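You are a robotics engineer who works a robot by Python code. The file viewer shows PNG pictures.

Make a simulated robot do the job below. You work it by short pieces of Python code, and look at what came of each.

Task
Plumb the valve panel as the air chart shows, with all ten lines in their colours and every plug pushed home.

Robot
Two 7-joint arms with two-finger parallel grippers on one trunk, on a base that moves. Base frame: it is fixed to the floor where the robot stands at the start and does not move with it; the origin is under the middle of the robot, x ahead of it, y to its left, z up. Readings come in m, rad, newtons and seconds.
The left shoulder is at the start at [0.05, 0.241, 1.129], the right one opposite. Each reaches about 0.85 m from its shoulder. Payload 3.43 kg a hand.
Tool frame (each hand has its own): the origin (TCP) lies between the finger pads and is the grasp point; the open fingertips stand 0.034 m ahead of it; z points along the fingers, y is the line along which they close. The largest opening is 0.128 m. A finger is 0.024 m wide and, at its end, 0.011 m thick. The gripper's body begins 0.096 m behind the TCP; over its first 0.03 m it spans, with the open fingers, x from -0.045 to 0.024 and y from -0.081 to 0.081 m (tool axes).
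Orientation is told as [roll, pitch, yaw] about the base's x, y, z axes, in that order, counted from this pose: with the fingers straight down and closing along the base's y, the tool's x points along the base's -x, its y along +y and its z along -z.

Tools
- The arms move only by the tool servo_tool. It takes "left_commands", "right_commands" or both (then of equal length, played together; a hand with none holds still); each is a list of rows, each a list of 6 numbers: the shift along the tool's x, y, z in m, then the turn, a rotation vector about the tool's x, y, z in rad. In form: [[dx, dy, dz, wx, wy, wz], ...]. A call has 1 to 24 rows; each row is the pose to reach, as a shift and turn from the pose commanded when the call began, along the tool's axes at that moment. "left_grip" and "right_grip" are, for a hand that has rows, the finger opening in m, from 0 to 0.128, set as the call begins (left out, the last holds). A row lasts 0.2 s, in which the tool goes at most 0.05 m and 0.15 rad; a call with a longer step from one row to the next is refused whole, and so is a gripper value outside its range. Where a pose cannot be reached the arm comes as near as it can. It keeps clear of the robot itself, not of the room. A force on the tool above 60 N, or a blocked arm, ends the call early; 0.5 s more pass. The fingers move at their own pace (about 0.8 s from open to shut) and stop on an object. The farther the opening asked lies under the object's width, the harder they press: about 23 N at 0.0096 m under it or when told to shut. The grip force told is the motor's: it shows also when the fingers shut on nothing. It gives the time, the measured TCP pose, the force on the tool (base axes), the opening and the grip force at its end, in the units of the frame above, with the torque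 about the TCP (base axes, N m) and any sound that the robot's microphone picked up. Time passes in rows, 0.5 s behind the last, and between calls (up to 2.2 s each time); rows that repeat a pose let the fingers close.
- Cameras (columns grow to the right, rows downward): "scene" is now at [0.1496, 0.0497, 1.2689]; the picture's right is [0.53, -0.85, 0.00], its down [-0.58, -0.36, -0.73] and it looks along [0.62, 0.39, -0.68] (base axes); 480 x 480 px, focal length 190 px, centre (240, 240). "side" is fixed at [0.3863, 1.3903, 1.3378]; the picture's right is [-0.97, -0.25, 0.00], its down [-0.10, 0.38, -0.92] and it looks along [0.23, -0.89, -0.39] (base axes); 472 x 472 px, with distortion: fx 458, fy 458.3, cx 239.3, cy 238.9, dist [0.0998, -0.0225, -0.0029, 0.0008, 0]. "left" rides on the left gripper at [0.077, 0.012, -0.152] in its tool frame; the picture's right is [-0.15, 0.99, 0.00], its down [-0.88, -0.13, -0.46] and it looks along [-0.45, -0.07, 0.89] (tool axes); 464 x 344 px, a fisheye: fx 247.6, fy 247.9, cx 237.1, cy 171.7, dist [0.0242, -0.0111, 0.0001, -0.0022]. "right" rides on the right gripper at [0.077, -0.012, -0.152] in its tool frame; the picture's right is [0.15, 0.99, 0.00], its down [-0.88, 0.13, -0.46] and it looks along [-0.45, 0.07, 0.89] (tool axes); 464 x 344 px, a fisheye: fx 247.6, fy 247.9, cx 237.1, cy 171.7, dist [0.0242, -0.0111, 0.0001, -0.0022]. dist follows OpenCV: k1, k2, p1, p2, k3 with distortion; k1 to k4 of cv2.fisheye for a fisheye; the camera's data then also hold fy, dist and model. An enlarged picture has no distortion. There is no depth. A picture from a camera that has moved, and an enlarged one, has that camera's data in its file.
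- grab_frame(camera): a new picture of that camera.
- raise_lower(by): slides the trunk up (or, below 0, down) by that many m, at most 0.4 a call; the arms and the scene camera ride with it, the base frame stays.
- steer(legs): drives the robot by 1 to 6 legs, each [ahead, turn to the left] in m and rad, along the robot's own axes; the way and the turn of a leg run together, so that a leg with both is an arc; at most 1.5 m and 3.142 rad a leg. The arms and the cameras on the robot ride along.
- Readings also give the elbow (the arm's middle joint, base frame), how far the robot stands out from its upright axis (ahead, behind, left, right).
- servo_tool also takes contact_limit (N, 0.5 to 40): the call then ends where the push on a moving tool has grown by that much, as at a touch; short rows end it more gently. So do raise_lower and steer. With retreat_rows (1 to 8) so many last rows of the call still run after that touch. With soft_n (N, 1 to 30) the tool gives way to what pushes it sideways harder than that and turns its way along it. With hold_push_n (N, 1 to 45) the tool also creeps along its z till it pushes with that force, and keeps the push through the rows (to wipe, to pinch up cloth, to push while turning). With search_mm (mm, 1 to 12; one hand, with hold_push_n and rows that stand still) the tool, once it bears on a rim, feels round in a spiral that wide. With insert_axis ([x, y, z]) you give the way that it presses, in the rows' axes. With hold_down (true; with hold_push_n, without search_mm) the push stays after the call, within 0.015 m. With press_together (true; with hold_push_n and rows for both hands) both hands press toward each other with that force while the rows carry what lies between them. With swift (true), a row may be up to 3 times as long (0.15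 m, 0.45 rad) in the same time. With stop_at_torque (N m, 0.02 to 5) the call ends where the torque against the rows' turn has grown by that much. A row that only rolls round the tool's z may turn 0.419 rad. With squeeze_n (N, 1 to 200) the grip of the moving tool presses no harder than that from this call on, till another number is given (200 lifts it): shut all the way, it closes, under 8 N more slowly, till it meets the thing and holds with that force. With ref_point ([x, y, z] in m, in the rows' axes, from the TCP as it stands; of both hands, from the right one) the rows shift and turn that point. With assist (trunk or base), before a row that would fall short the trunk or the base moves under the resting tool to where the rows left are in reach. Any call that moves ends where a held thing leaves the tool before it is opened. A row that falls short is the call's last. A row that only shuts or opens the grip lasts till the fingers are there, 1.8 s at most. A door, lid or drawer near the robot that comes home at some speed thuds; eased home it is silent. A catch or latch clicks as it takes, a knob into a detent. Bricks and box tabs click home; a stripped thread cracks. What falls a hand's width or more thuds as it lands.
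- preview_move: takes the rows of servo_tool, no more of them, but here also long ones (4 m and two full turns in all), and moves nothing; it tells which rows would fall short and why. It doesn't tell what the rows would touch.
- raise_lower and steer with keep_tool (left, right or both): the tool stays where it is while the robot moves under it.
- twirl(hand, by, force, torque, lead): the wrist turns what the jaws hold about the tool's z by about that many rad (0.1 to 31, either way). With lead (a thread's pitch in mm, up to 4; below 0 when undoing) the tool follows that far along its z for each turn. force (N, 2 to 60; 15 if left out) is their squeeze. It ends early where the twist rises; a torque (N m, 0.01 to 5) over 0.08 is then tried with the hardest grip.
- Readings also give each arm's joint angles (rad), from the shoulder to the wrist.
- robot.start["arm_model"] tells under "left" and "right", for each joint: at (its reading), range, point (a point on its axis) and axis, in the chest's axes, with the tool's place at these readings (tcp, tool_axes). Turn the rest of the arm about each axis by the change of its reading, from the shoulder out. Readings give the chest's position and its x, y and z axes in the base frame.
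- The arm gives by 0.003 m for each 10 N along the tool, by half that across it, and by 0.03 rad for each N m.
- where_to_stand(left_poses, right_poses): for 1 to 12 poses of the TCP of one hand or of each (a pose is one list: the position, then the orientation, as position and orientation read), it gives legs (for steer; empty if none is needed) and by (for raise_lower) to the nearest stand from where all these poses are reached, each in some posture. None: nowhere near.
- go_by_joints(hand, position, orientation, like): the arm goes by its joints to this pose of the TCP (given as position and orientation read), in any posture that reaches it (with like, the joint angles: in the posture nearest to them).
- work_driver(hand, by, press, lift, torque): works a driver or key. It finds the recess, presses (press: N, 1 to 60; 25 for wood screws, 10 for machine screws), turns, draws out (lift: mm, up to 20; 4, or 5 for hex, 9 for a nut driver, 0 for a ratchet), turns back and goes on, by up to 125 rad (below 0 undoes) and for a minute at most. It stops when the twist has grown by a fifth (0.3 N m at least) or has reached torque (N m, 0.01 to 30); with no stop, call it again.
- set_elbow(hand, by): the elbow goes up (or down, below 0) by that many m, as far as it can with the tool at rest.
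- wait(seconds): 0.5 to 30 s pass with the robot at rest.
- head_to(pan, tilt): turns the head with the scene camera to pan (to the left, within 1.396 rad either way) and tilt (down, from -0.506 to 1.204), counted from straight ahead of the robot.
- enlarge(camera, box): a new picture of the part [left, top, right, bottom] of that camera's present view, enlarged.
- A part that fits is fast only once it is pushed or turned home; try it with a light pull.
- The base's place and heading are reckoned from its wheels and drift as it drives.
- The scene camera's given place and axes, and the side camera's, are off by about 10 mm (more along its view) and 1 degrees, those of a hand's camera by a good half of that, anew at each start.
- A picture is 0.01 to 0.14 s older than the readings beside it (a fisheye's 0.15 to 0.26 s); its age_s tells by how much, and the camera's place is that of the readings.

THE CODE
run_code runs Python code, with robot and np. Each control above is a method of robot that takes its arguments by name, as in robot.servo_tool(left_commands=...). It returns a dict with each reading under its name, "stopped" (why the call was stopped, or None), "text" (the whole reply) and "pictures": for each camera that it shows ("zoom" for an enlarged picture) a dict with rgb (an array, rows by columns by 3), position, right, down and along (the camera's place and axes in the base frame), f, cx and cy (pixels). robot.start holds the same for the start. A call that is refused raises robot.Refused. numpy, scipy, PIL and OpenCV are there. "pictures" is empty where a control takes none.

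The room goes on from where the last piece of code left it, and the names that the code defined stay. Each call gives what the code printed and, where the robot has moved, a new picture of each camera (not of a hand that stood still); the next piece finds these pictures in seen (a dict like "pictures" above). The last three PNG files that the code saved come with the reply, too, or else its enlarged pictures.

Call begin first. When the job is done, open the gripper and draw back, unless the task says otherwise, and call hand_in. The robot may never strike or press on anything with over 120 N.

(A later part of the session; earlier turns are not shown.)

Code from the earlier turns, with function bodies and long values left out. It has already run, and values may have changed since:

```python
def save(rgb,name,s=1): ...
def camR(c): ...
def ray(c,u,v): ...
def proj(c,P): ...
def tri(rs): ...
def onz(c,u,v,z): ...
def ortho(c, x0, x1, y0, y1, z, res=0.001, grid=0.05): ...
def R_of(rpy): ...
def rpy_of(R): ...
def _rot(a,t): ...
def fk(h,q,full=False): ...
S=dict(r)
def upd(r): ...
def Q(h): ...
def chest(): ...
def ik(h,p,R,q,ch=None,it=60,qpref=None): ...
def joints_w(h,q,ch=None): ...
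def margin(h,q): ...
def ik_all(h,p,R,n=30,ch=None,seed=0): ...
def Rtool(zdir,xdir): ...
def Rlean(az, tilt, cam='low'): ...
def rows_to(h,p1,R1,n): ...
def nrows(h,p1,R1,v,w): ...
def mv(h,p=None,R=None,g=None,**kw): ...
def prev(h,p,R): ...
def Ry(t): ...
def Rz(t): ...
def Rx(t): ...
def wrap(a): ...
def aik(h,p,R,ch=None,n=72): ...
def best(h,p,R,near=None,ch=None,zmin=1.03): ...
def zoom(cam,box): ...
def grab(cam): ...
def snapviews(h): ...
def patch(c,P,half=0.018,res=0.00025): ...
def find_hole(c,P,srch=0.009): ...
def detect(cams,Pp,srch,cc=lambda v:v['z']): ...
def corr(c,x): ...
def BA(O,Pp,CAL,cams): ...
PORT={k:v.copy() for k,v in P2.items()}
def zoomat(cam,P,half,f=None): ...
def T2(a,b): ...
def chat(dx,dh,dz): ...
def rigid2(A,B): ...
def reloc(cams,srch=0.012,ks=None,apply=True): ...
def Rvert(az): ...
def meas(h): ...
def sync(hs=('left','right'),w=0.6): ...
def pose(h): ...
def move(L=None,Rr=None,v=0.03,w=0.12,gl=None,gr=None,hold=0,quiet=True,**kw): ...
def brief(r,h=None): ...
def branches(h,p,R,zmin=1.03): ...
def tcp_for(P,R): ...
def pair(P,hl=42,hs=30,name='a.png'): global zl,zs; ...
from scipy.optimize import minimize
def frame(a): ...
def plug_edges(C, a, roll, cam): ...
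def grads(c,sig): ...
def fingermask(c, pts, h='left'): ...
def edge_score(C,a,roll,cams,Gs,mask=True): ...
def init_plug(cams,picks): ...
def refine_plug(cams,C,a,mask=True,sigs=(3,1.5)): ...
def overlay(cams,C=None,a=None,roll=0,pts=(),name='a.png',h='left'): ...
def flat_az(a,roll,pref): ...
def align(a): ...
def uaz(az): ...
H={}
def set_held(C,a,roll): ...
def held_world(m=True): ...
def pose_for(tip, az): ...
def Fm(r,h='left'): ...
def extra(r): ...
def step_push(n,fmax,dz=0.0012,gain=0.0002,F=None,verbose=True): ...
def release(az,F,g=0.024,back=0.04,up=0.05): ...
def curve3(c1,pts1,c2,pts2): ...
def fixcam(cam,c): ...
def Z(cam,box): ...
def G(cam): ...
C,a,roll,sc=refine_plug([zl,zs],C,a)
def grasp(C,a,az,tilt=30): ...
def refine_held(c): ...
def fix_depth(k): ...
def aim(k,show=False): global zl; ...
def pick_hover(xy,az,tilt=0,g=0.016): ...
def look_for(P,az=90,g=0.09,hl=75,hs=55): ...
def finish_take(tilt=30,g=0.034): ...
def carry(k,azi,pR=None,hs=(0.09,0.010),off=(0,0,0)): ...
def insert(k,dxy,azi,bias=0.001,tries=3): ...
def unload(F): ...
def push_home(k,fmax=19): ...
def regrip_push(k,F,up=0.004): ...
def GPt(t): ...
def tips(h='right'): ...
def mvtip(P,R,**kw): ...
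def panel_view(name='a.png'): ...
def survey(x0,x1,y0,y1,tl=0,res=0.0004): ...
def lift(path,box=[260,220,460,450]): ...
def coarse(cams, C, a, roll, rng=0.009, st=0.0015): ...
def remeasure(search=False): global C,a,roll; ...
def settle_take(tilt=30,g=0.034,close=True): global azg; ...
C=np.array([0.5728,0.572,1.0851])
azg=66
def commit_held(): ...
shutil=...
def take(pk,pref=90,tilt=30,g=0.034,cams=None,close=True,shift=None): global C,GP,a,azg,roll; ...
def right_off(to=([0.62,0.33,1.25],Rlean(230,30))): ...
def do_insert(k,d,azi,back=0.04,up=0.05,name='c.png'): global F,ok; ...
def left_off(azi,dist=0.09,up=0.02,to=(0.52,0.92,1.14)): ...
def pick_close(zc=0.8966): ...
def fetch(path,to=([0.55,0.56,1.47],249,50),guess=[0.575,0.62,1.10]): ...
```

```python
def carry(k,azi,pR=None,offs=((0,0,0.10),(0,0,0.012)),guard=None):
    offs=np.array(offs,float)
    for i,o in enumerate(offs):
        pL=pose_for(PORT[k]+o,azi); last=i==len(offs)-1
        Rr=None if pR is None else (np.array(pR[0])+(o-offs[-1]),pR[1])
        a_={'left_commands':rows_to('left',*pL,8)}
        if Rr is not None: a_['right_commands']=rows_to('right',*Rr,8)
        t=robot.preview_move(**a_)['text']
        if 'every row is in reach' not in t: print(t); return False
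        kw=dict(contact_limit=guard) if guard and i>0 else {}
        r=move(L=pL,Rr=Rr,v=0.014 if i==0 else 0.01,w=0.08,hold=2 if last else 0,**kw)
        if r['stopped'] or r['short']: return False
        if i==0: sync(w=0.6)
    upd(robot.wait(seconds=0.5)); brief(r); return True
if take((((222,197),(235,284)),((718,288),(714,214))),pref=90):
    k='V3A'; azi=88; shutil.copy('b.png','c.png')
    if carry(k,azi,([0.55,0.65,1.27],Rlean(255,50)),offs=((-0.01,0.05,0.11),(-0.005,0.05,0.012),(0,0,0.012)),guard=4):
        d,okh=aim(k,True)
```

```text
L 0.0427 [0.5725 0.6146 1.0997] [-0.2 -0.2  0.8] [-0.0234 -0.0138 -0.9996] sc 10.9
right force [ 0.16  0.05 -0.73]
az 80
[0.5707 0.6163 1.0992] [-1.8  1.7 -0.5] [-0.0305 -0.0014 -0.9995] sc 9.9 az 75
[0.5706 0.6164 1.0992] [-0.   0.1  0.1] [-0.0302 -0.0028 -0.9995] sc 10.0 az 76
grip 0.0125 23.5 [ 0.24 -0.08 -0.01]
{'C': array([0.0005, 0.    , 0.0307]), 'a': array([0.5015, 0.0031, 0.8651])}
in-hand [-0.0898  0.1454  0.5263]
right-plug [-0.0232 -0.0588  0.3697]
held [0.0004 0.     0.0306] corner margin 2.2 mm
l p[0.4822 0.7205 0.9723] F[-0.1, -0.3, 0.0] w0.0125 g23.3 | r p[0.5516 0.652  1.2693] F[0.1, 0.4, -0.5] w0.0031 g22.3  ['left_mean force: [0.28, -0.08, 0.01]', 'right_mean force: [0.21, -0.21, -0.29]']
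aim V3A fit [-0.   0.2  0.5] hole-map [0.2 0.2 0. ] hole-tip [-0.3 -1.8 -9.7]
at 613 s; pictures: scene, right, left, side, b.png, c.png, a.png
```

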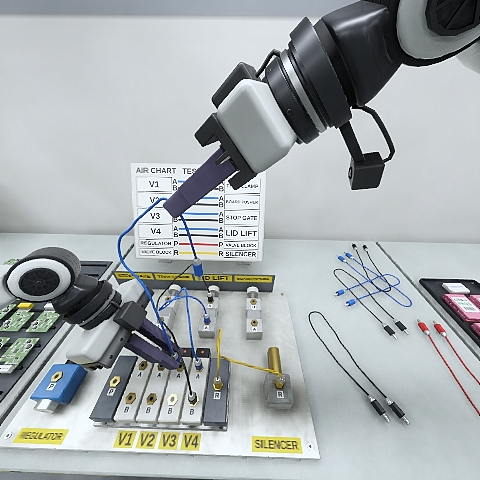

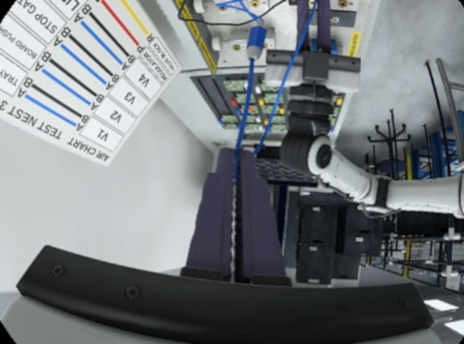

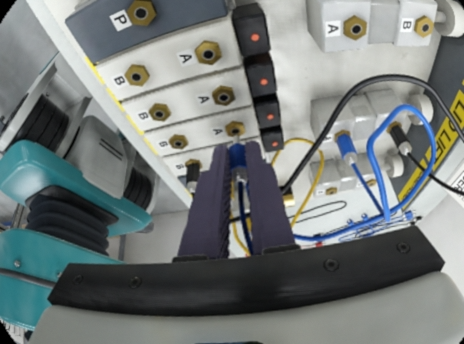

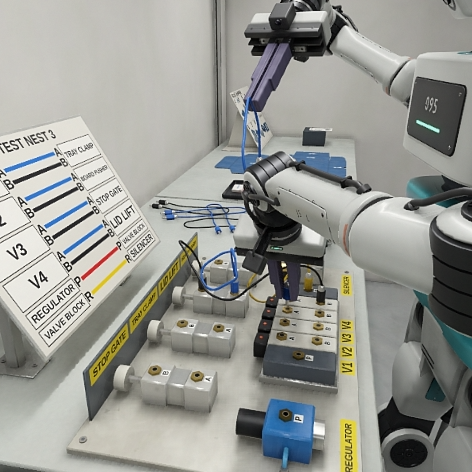

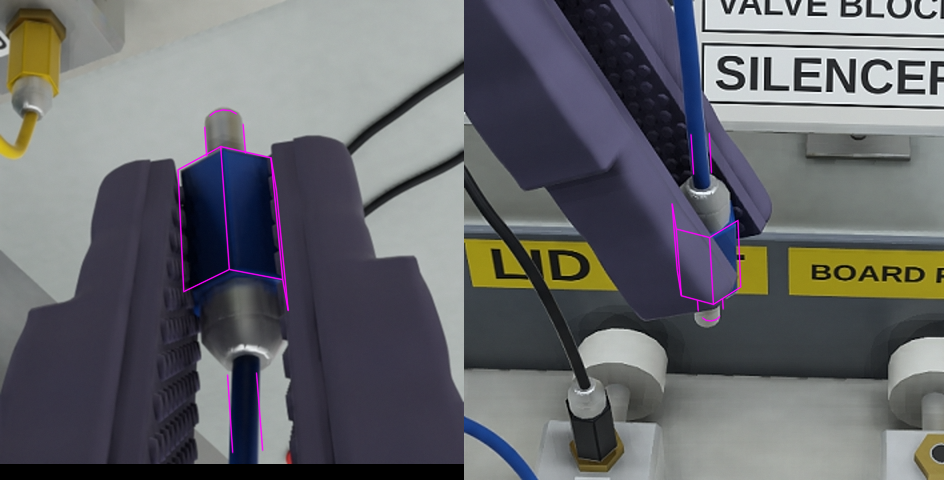

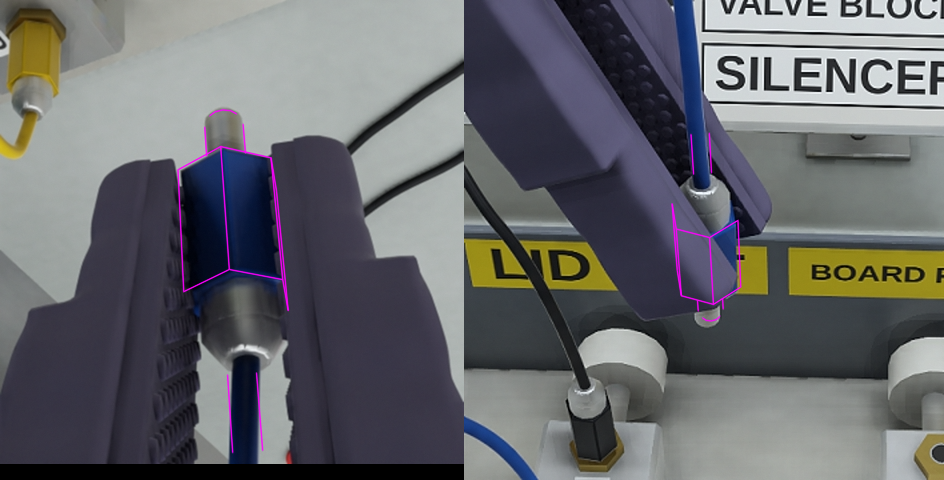

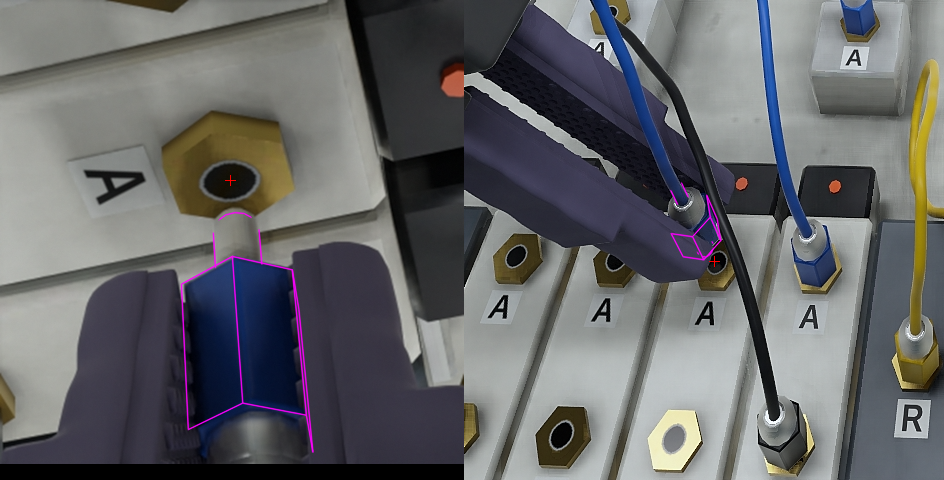

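```python
def present(P,az=255,tl=55,dz=-0.125,dy=0.0,laz=80):
    P=np.array(P,float); pc,Rc=pose('left')
    r=mv('left',[pc[0]+0.01,max(pc[1]+0.06,P[1]+0.13),pc[2]+0.05],Rlean(85,30),v=0.01,contact_limit=3.5)
    if r['stopped']: return False
    r=mv('right',P,Rlean(az,tl),v=0.01,w=0.08,contact_limit=3,quiet=False)
    if r['stopped'] or r['short']: return False
    Pg=P+[0,dy,dz]
    r=mv('left',Pg+[0.01,0.16,0.05],Rlean(85,30),v=0.02)
    look_for(Pg,az=laz,g=0.06); return True
if do_insert(k,d,azi):
    present([0.63,0.70,1.24])
```

```text
-3.4:0,0,0 -1.6:0,0,0 -1.7:0,0,0 -0.5:0,1,3 -0.5:0,0,4 -0.4:-1,1,9
on the rim
depth fix 0.0006
aim V3A fit [ 0.9  0.3 -2.1] hole-map [ 1.1 -1.3  0. ] hole-tip [ 1.7 -1.2 -6.4]
-2.4:0,0,0 -2.7:0,0,0 -0.5:0,0,0 0.1:0,-1,0 1.7:-1,-2,2 3.9:-1,-1,3 3.9:-3,0,5 5.4:-1,-1,3 5.8:-1,0,5 6.3:-1,0,7 7.7:0,1,8 7.3:-1,2,11 8.1:0,0,13 10.5:0,-2,10*['heard: snap'] 13.4:0,-1,10 13.4:-1,0,16
snap True tip-port [  0.5  -0.8 -13.4]
release at [ 0.73 -2.5   1.52]
r p[0.6297 0.6999 1.2404] F[-0.2, -0.4, -0.4] w0.0031 g23.2  
  err {'right': array([-0.0003, -0.0001,  0.0004,  0.0057])}
at 650 s; pictures: scene, right, left, side, c.png, a.png
```

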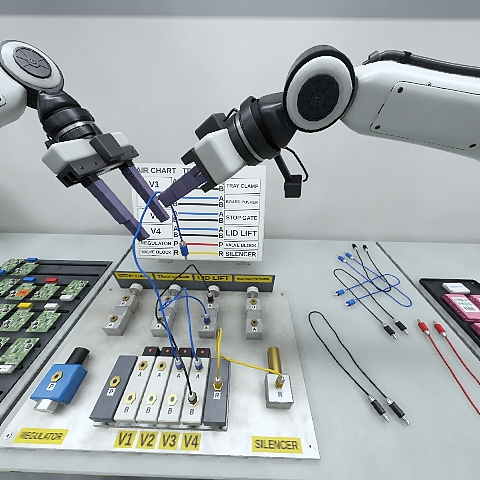

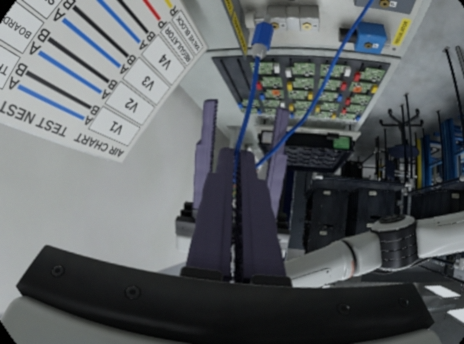

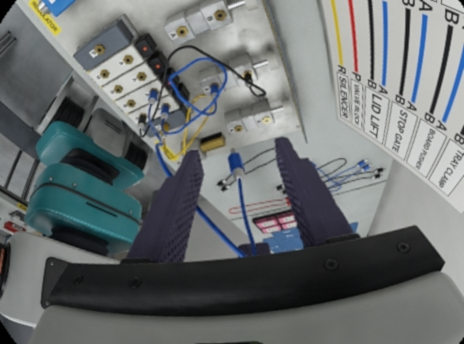

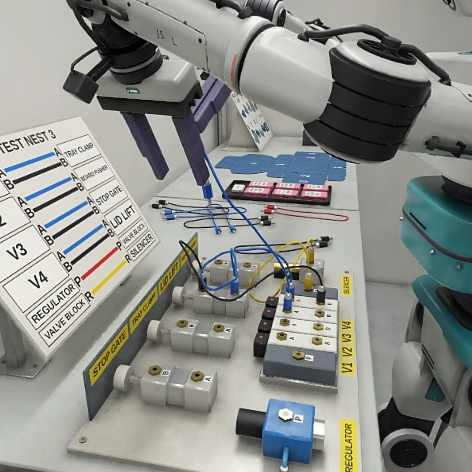

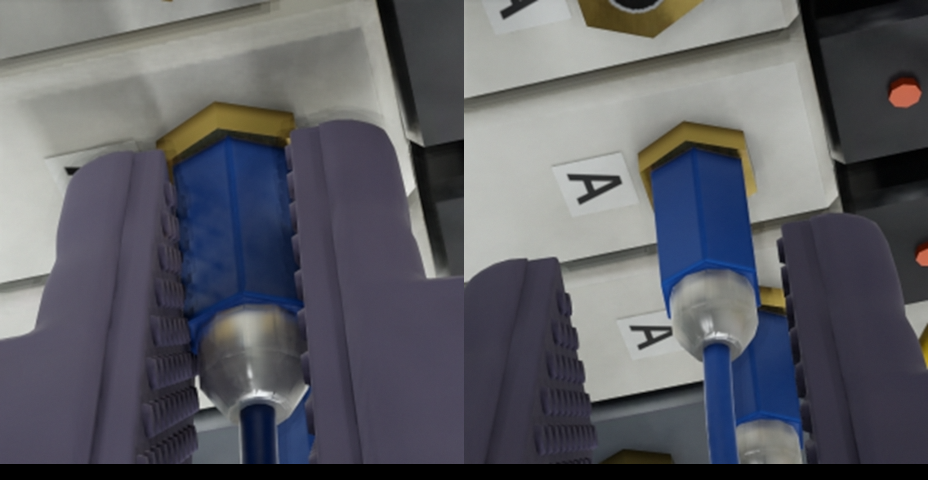

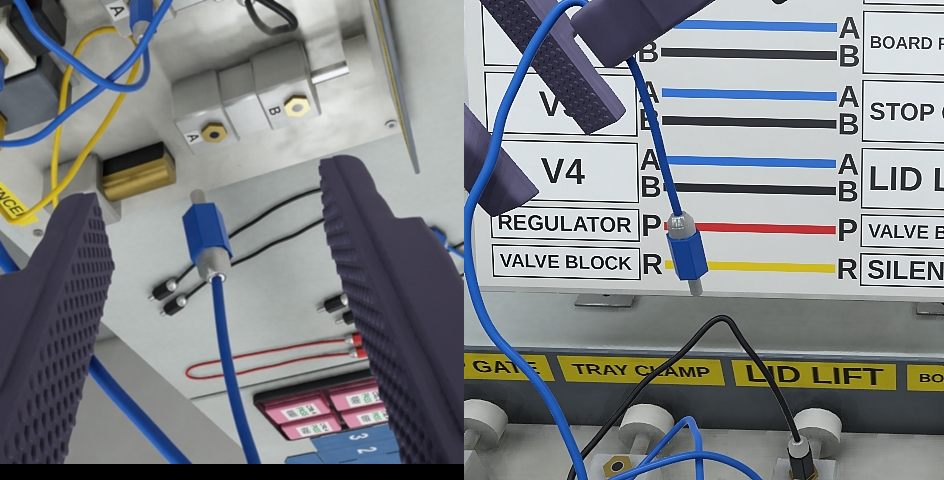

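```python
got=take((((197,192),(217,276)),((696,292),(677,215))),pref=75,tilt=35)
```

```text
L 0.0435 [0.6223 0.706  1.1168] [-0.3 -0.7  1.2] [-0.1098 -0.0764 -0.991 ] sc 11.0
right force [-0.2   0.15 -0.29]
az 94
[0.6205 0.7057 1.1162] [-1.9 -0.3 -0.5] [-0.114  -0.0839 -0.9899] sc 9.8 az 92
[0.6204 0.7057 1.1164] [-0.1 -0.1  0.1] [-0.1168 -0.0891 -0.9891] sc 9.9 az 92
grip 0.0141 22.9 [-0.09 -0.07  0.07]
{'C': array([0.0016, 0.    , 0.0318]), 'a': array([ 0.572 , -0.0022,  0.8202])}
in-hand [0.0993 0.5221 1.1219]
right-plug [ 0.0091 -0.0061  0.1242]
held [0.0012 0.     0.0316] corner margin 2.8 mm
at 659 s; pictures: scene, left, side, a.png, b.png
```

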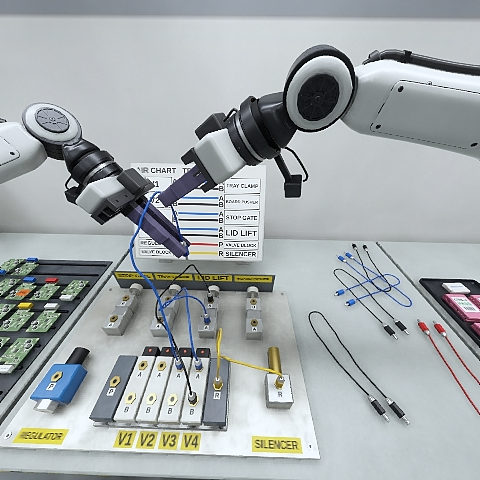

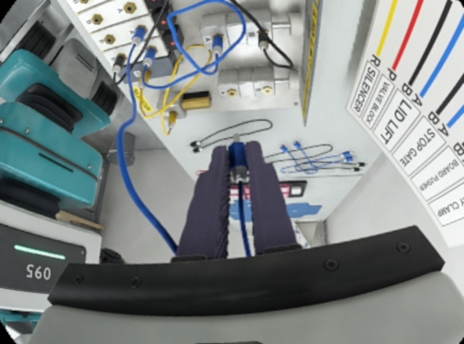

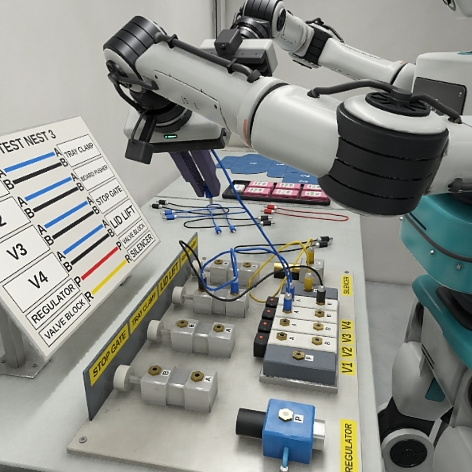

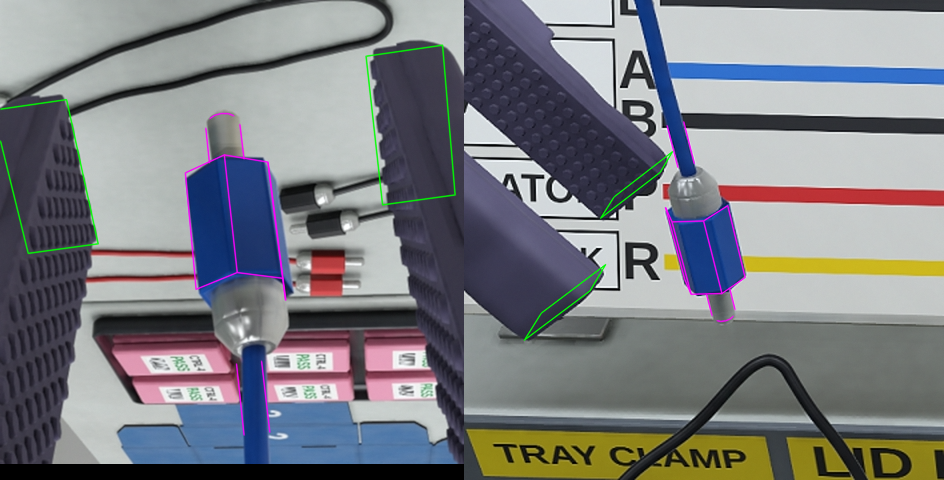

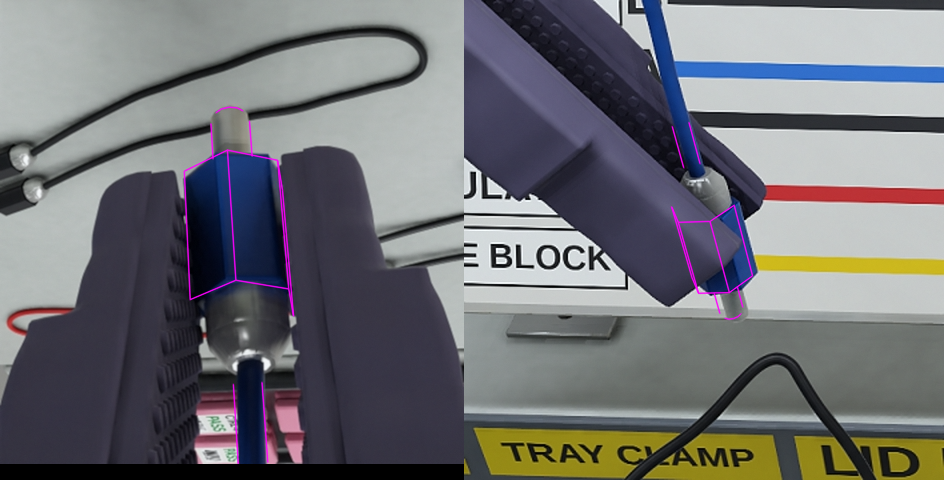

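```python
def refine_plug(cams,C,a,mask=True,sigs=(3,1.3)):
    a0,u,v=frame(a); un=lambda x:(C+x[:3]*1e-3,(a0+(u*x[3]+v*x[4])*0.04)/np.linalg.norm(a0+(u*x[3]+v*x[4])*0.04),x[5]*0.2)
    def opt(x,sig,Gs,n):
        f=lambda x:-edge_score(*un(x),cams,Gs,mask)
        s=minimize(f,x,method='Nelder-Mead',options=dict(initial_simplex=x+np.vstack([np.zeros(6),np.eye(6)*sig*0.25]),maxfev=n,xatol=0.03,fatol=1e-3)); return s.x,s.fun
    G1=[grads(c,sigs[0]) for c in cams]; G2=[grads(c,sigs[1]) for c in cams]; out=[]
    for r0 in (0,1.3,2.6,3.9):
        x,_=opt(np.r_[np.zeros(5),r0],sigs[0],G1,150); out.append(opt(x,sigs[1],G2,200))
    x,fv=min(out,key=lambda o:o[1])
    return un(x)+(-fv,)
r=mv('left',g=0.04,hold=3)
pc,Rc=pose('left'); r=mv('left',pc+uaz(azg)*0.03,Rc,v=0.01)
azg=azg-27; Rg=align(a)@Rlean(azg,35); r=mv('left',tcp_for(C+uaz(azg)*0.028,Rg),Rg,v=0.012,hold=2)
got=settle_take(35)
if got: commit_held()
```

```text
[0.6247 0.7072 1.115 ] [ 4.3  1.5 -1.4] [-0.1073 -0.0781 -0.9912] sc 8.6 az 91
[0.6248 0.7072 1.1152] [0.  0.  0.2] [-0.1068 -0.0772 -0.9913] sc 8.4 az 92
grip 0.0138 23.1 [ 0.02 -0.07  0.01]
{'C': array([0.0017, 0.    , 0.0322]), 'a': array([ 0.5754, -0.0063,  0.8179])}
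in-hand [0.089  2.2735 0.9076]
right-plug [ 0.0047 -0.0076  0.1254]
held [-0.0004  0.      0.0313] corner margin 1.7 mm
at 668 s; pictures: scene, left, side, a.png, b.png
```

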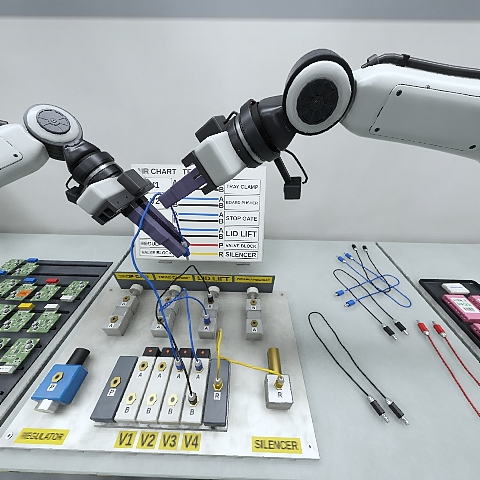

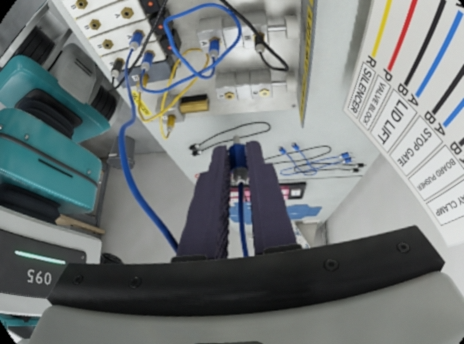

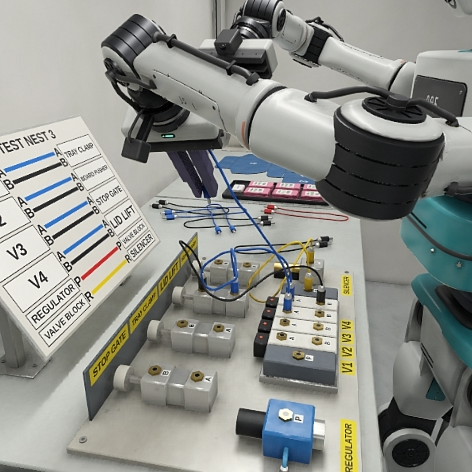

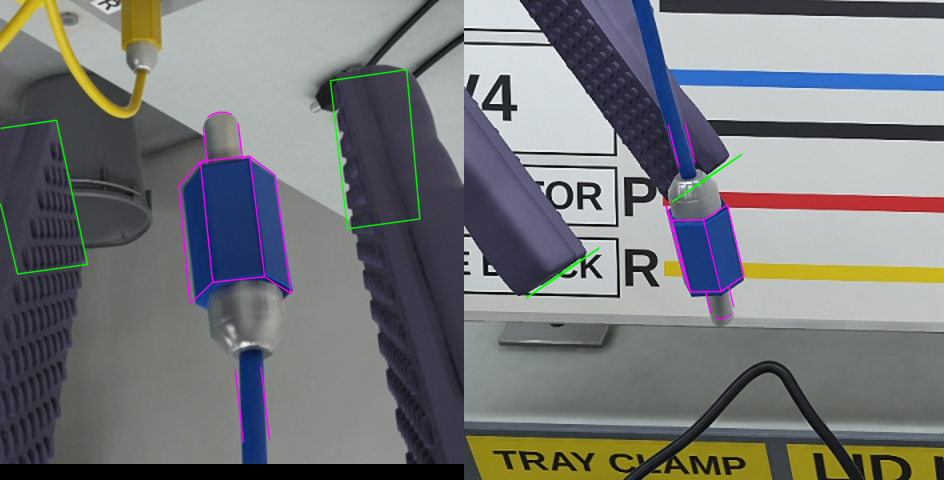

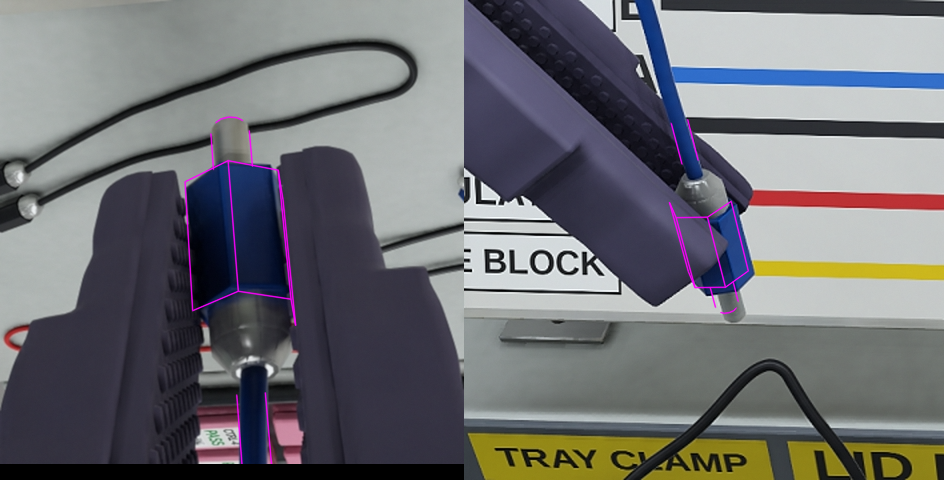

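```python
z0=zoomat('left',C,30)
r=mv('left',g=0.03,hold=4); upd(robot.wait(seconds=1))
z1=zoomat('left',C,30); z2=zoomat('scene',C,25)
overlay([z0,z1,z2],h=None)
```

```text
at 671 s; pictures: scene, left, side, a.png
```

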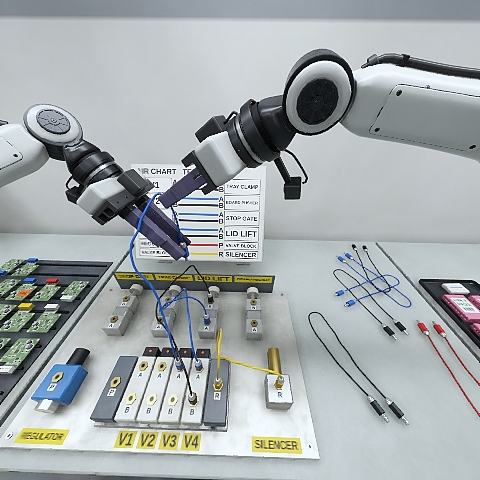

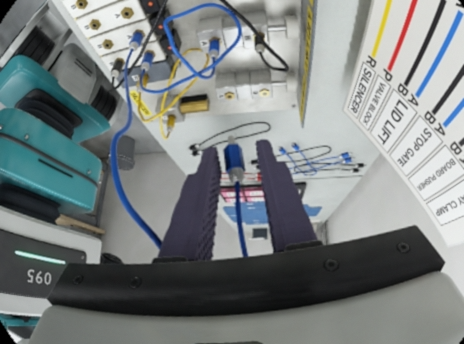

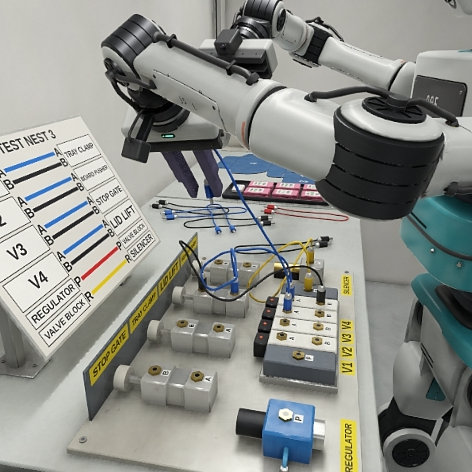

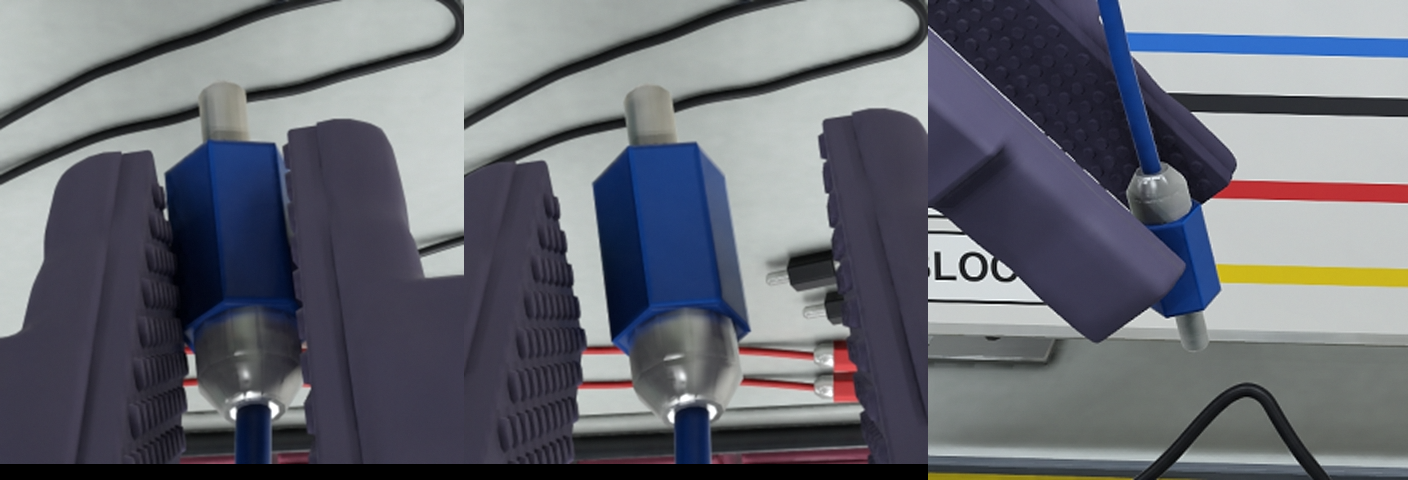

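```python
pc,Rc=pose('left'); r=mv('left',pc+uaz(92)*0.028,Rc,v=0.01)
azg=105; Rg=align(a)@Rlean(azg,35); r=mv('left',tcp_for(C+uaz(azg)*0.028,Rg),Rg,v=0.012,hold=2)
upd(robot.wait(seconds=1)); remeasure()
GP=GPt(35)+np.array([0.0012,0,-0.0012])
finish_take(35); commit_held()
```

```text
[0.6205 0.7057 1.1159] [-4.3 -1.6  0.8] [-0.1218 -0.095  -0.988 ] sc 10.4 az 103
grip 0.0137 23.2 [-0.12  0.19  0.01]
{'C': array([0.0028, 0.    , 0.03  ]), 'a': array([ 0.5776, -0.0025,  0.8163])}
in-hand [0.1068 1.2151 0.9528]
held [0.0017 0.     0.0295] corner margin 1.4 mm
at 677 s; pictures: scene, left, side, a.png, b.png
```

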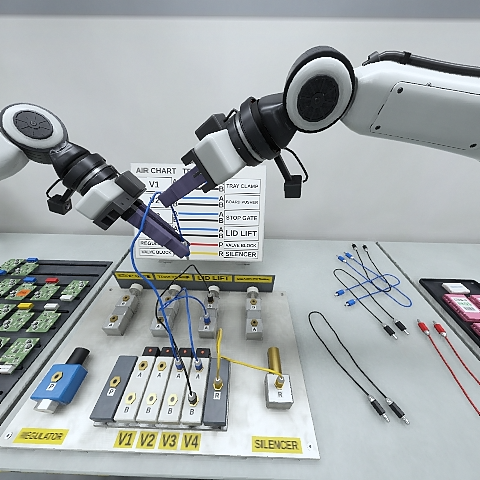

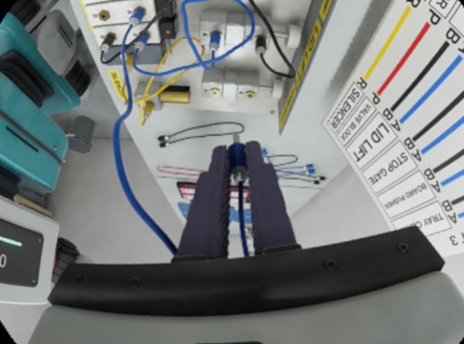

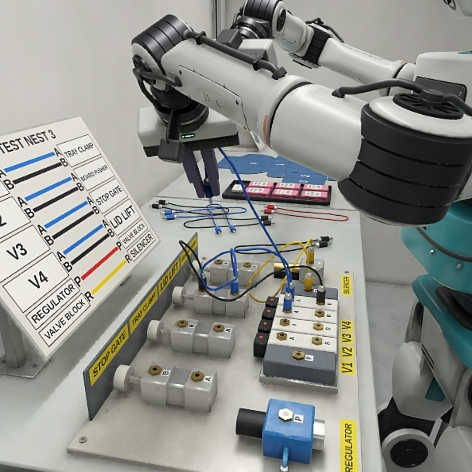

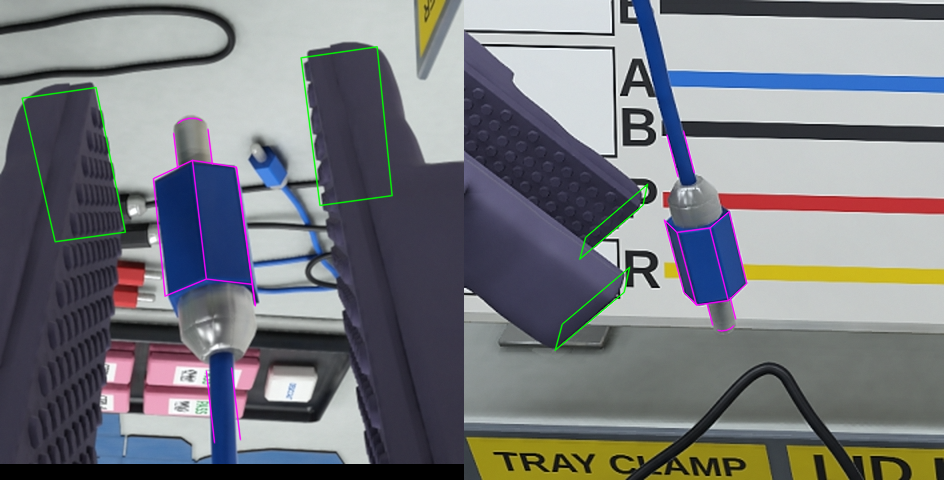

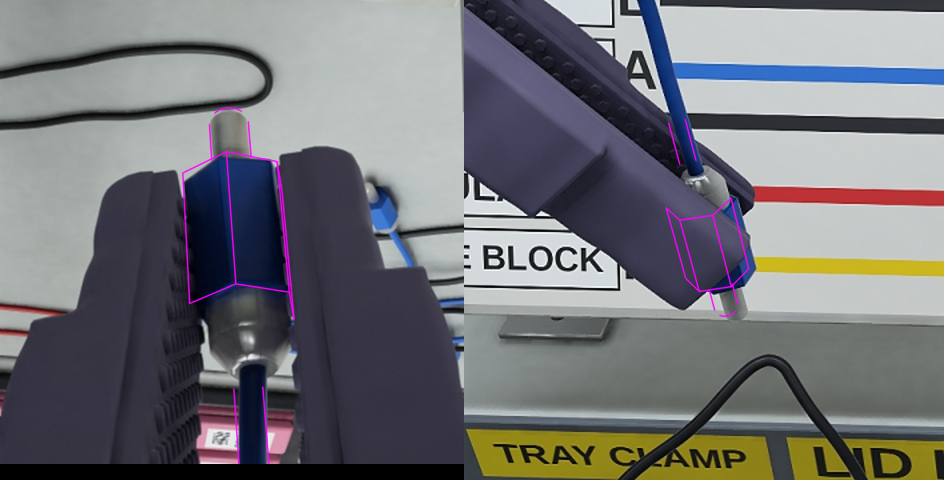

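```python
def deeper(s):
    c=G('left'); Cw,aw=held_world(); d=Cw-c['position']; d/=np.linalg.norm(d); H['C']=H['C']+(d*s)@meas('left')[1]; H['C'][1]=0
def right_off(to=([0.62,0.33,1.25],Rlean(230,30))):
    r=mv('right',g=0.04,hold=4)
    p,R_=pose('right'); u=-R_[:,2]*[1,1,0]; u/=np.linalg.norm(u)
    r=mv('right',p+u*0.07+[0,0,0.01],R_,v=0.01,contact_limit=3)
    if r['stopped']: return False
    r=mv('right',p+u*0.13+[0,0,0.03],R_,v=0.01,contact_limit=3)
    if r['stopped']: return False
    r=mv('right',*to); return True
deeper(0.0025)
if right_off():
    k='stopA'; azi=112
    if carry(k,azi,offs=((0,0,0.11),(0,0,0.012)),guard=4):
        d,okh=aim(k,True)
print(Q('left'))
```

```text
r p[0.6276 0.3308 1.2488] F[0.3, 0.5, -0.7] w0.0401 g0.0  
  err {'right': array([ 0.0076,  0.0008, -0.0012,  0.0105])}
l p[0.5664 0.9263 0.9748] F[0.0, 0.0, 0.8] w0.0137 g23.0 | r p[0.6275 0.3309 1.2489] F[0.1, 0.1, -0.2] w0.0401 g0.1  ['left_mean force: [0.08, -0.13, 0.05]', 'right_mean force: [-0.15, -0.02, 0.26]']
aim stopA fit [-0.5  0.2  1.4] hole-map [ 0.9 -1.   0. ] hole-tip [ -1.   -1.4 -11.9]
[ 1.325  1.107 -1.438  1.546  2.019 -1.175 -1.143]
at 697 s; pictures: scene, right, left, side, a.png
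```

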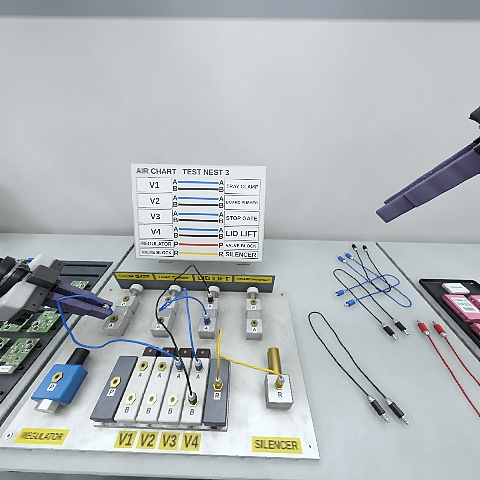

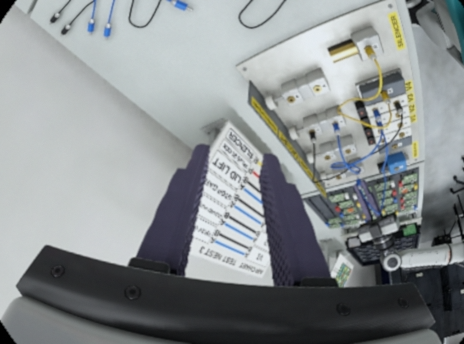

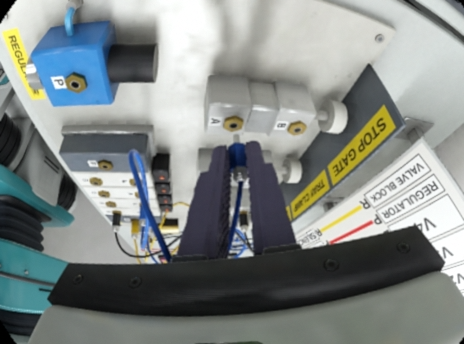

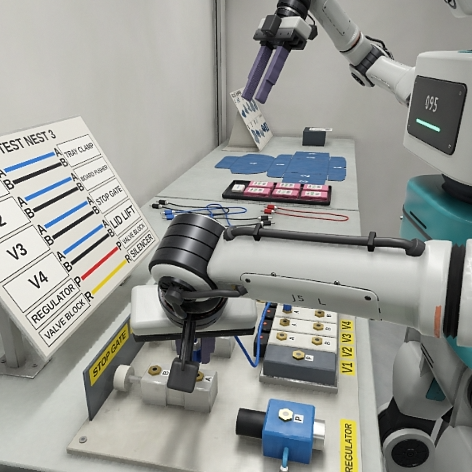

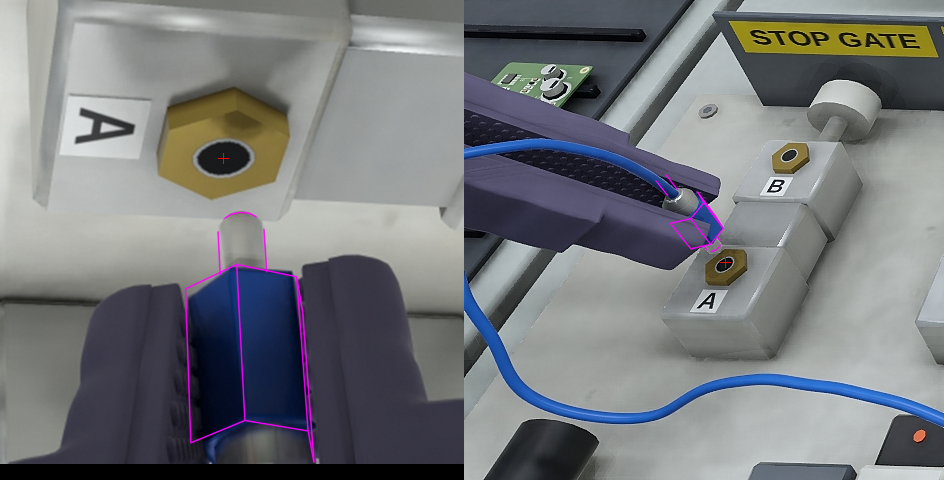

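```python
if do_insert(k,d,azi,back=0.05,up=0.04):
    pc,Rc=pose('left')
    r=mv('left',pc+uaz(100)*0.07+[0,0,0.03],Rc,v=0.01,contact_limit=3.5)
    panel_view()
```

```text
-2.7:0,1,0 -0.7:0,0,0 0.9:0,0,0 2.3:0,0,1 1.6:0,0,3 4.1:-1,1,4 5.7:0,1,3 6.2:-1,1,5 6.6:0,1,8 6.9:-1,1,8 7.8:0,0,9 8.1:0,0,10 8.8:-2,-1,13 11.5:0,-1,11*['heard: snap'] 12.4:0,-1,11 12.4:0,0,13 12.5:-2,0,16
snap True tip-port [  0.6  -0.3 -12.5]
release at [ 2.37 -1.43  3.  ]
at 719 s; pictures: scene, left, side, c.png, a.png
```

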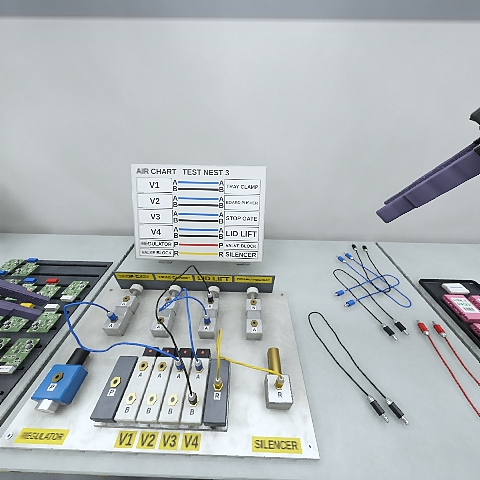

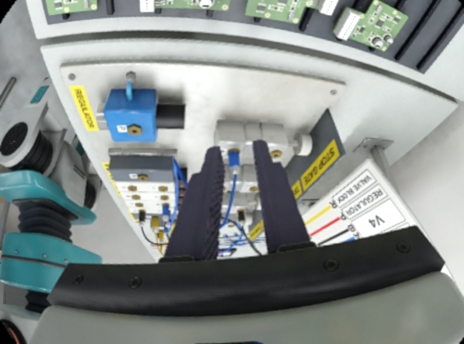

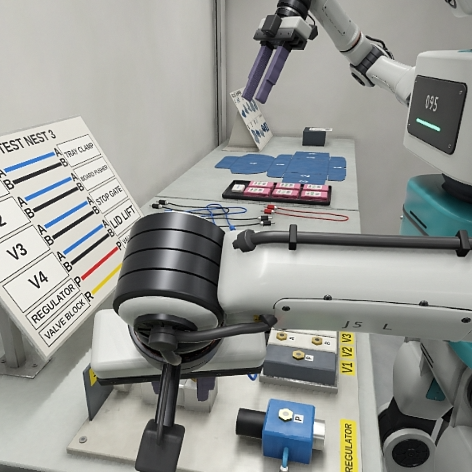

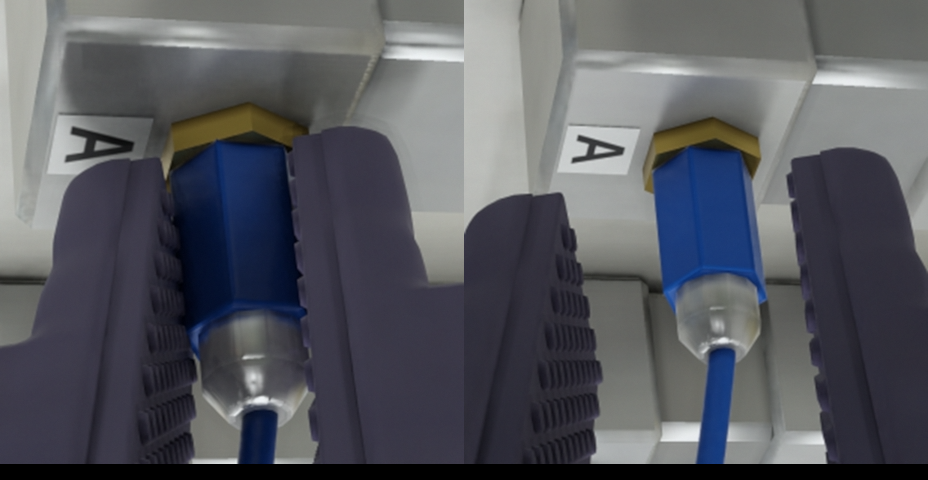

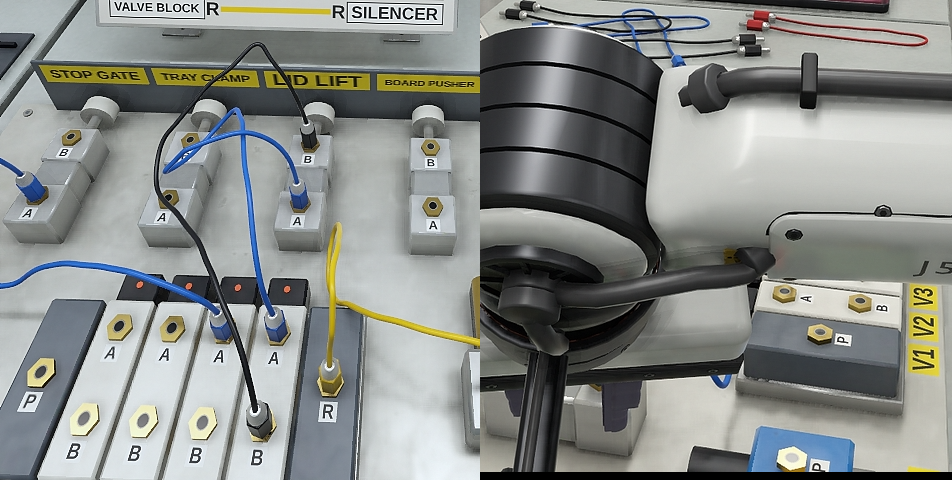

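```python
r=mv('left',[0.52,0.97,1.15],Rlean(100,30),v=0.01,contact_limit=3.5)
sync()
survey(0.68,0.90,0.03,0.31,tl=8,res=0.00028)
```

```text
at 729 s; pictures: scene, right, left, side, a.png
```

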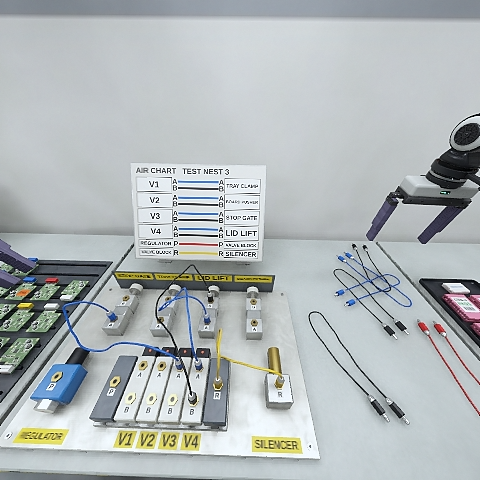

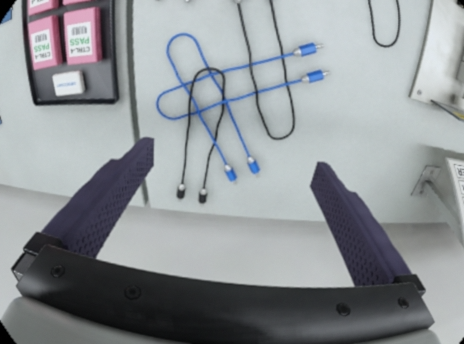

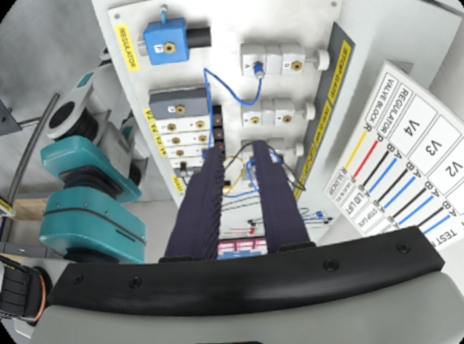

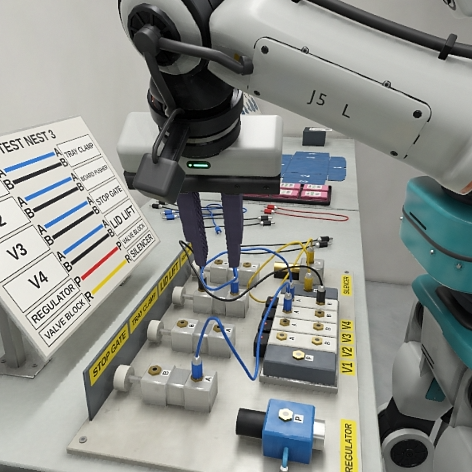

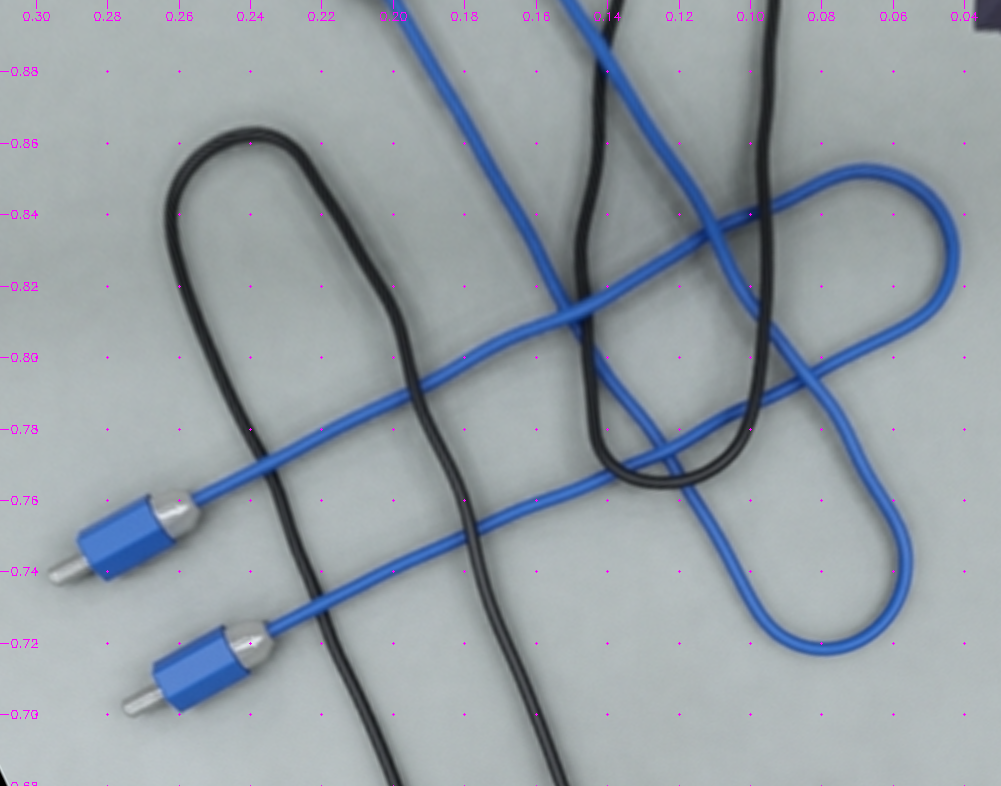

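```python
z=pick_hover((0.8015,0.174),116,g=0.016)
```

```text
[ 1.501  0.942 -1.794  0.888  1.717 -1.328  1.306]
at 732 s; pictures: scene, right, side, a.png
```

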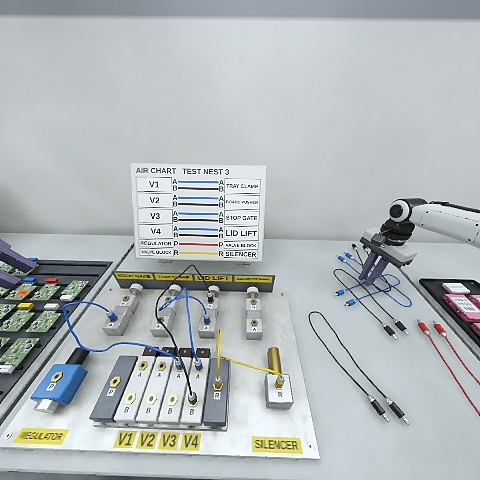

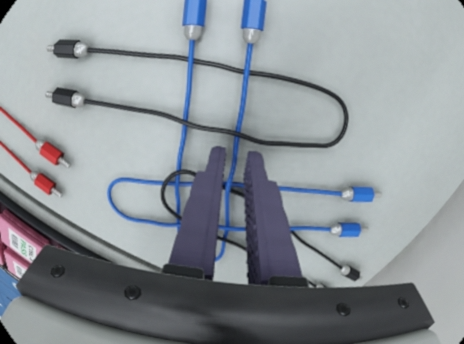

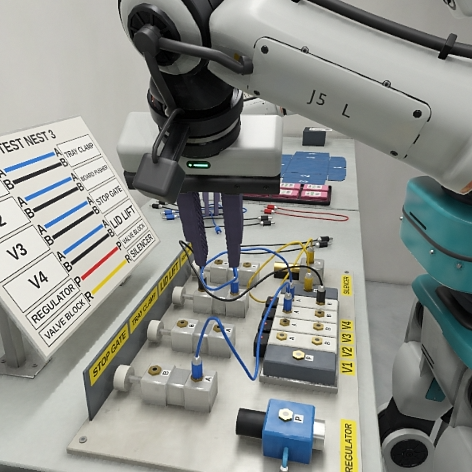

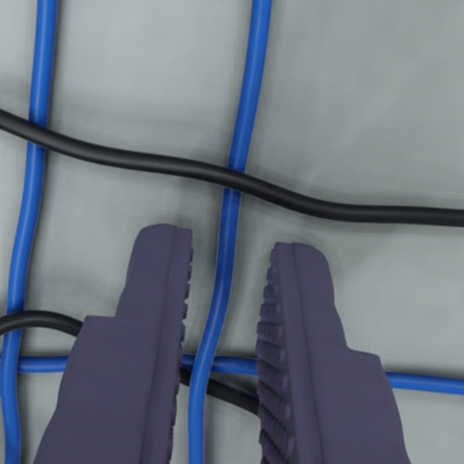

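```python
if pick_close():
    lift([([0.78,0.21,1.0],130,5),([0.75,0.25,1.08],150,10),([0.73,0.28,1.17],175,15)],box=[290,190,460,360])
```

```text
touch at [0.7997 0.1736 0.8932] True
r p[0.7997 0.1717 0.9449] F[0.1, 0.1, -0.7] w0.0030 g23.0  
r p[0.7794 0.2065 1.0014] F[0.2, -0.2, -0.9] w0.0030 g22.7  
r p[0.7481 0.2476 1.0843] F[0.2, -0.8, -0.2] w0.0030 g23.1  
r p[0.7288 0.2797 1.1719] F[0.1, 0.2, -0.5] w0.0030 g23.1
at 744 s; pictures: scene, right, side, a.png
```

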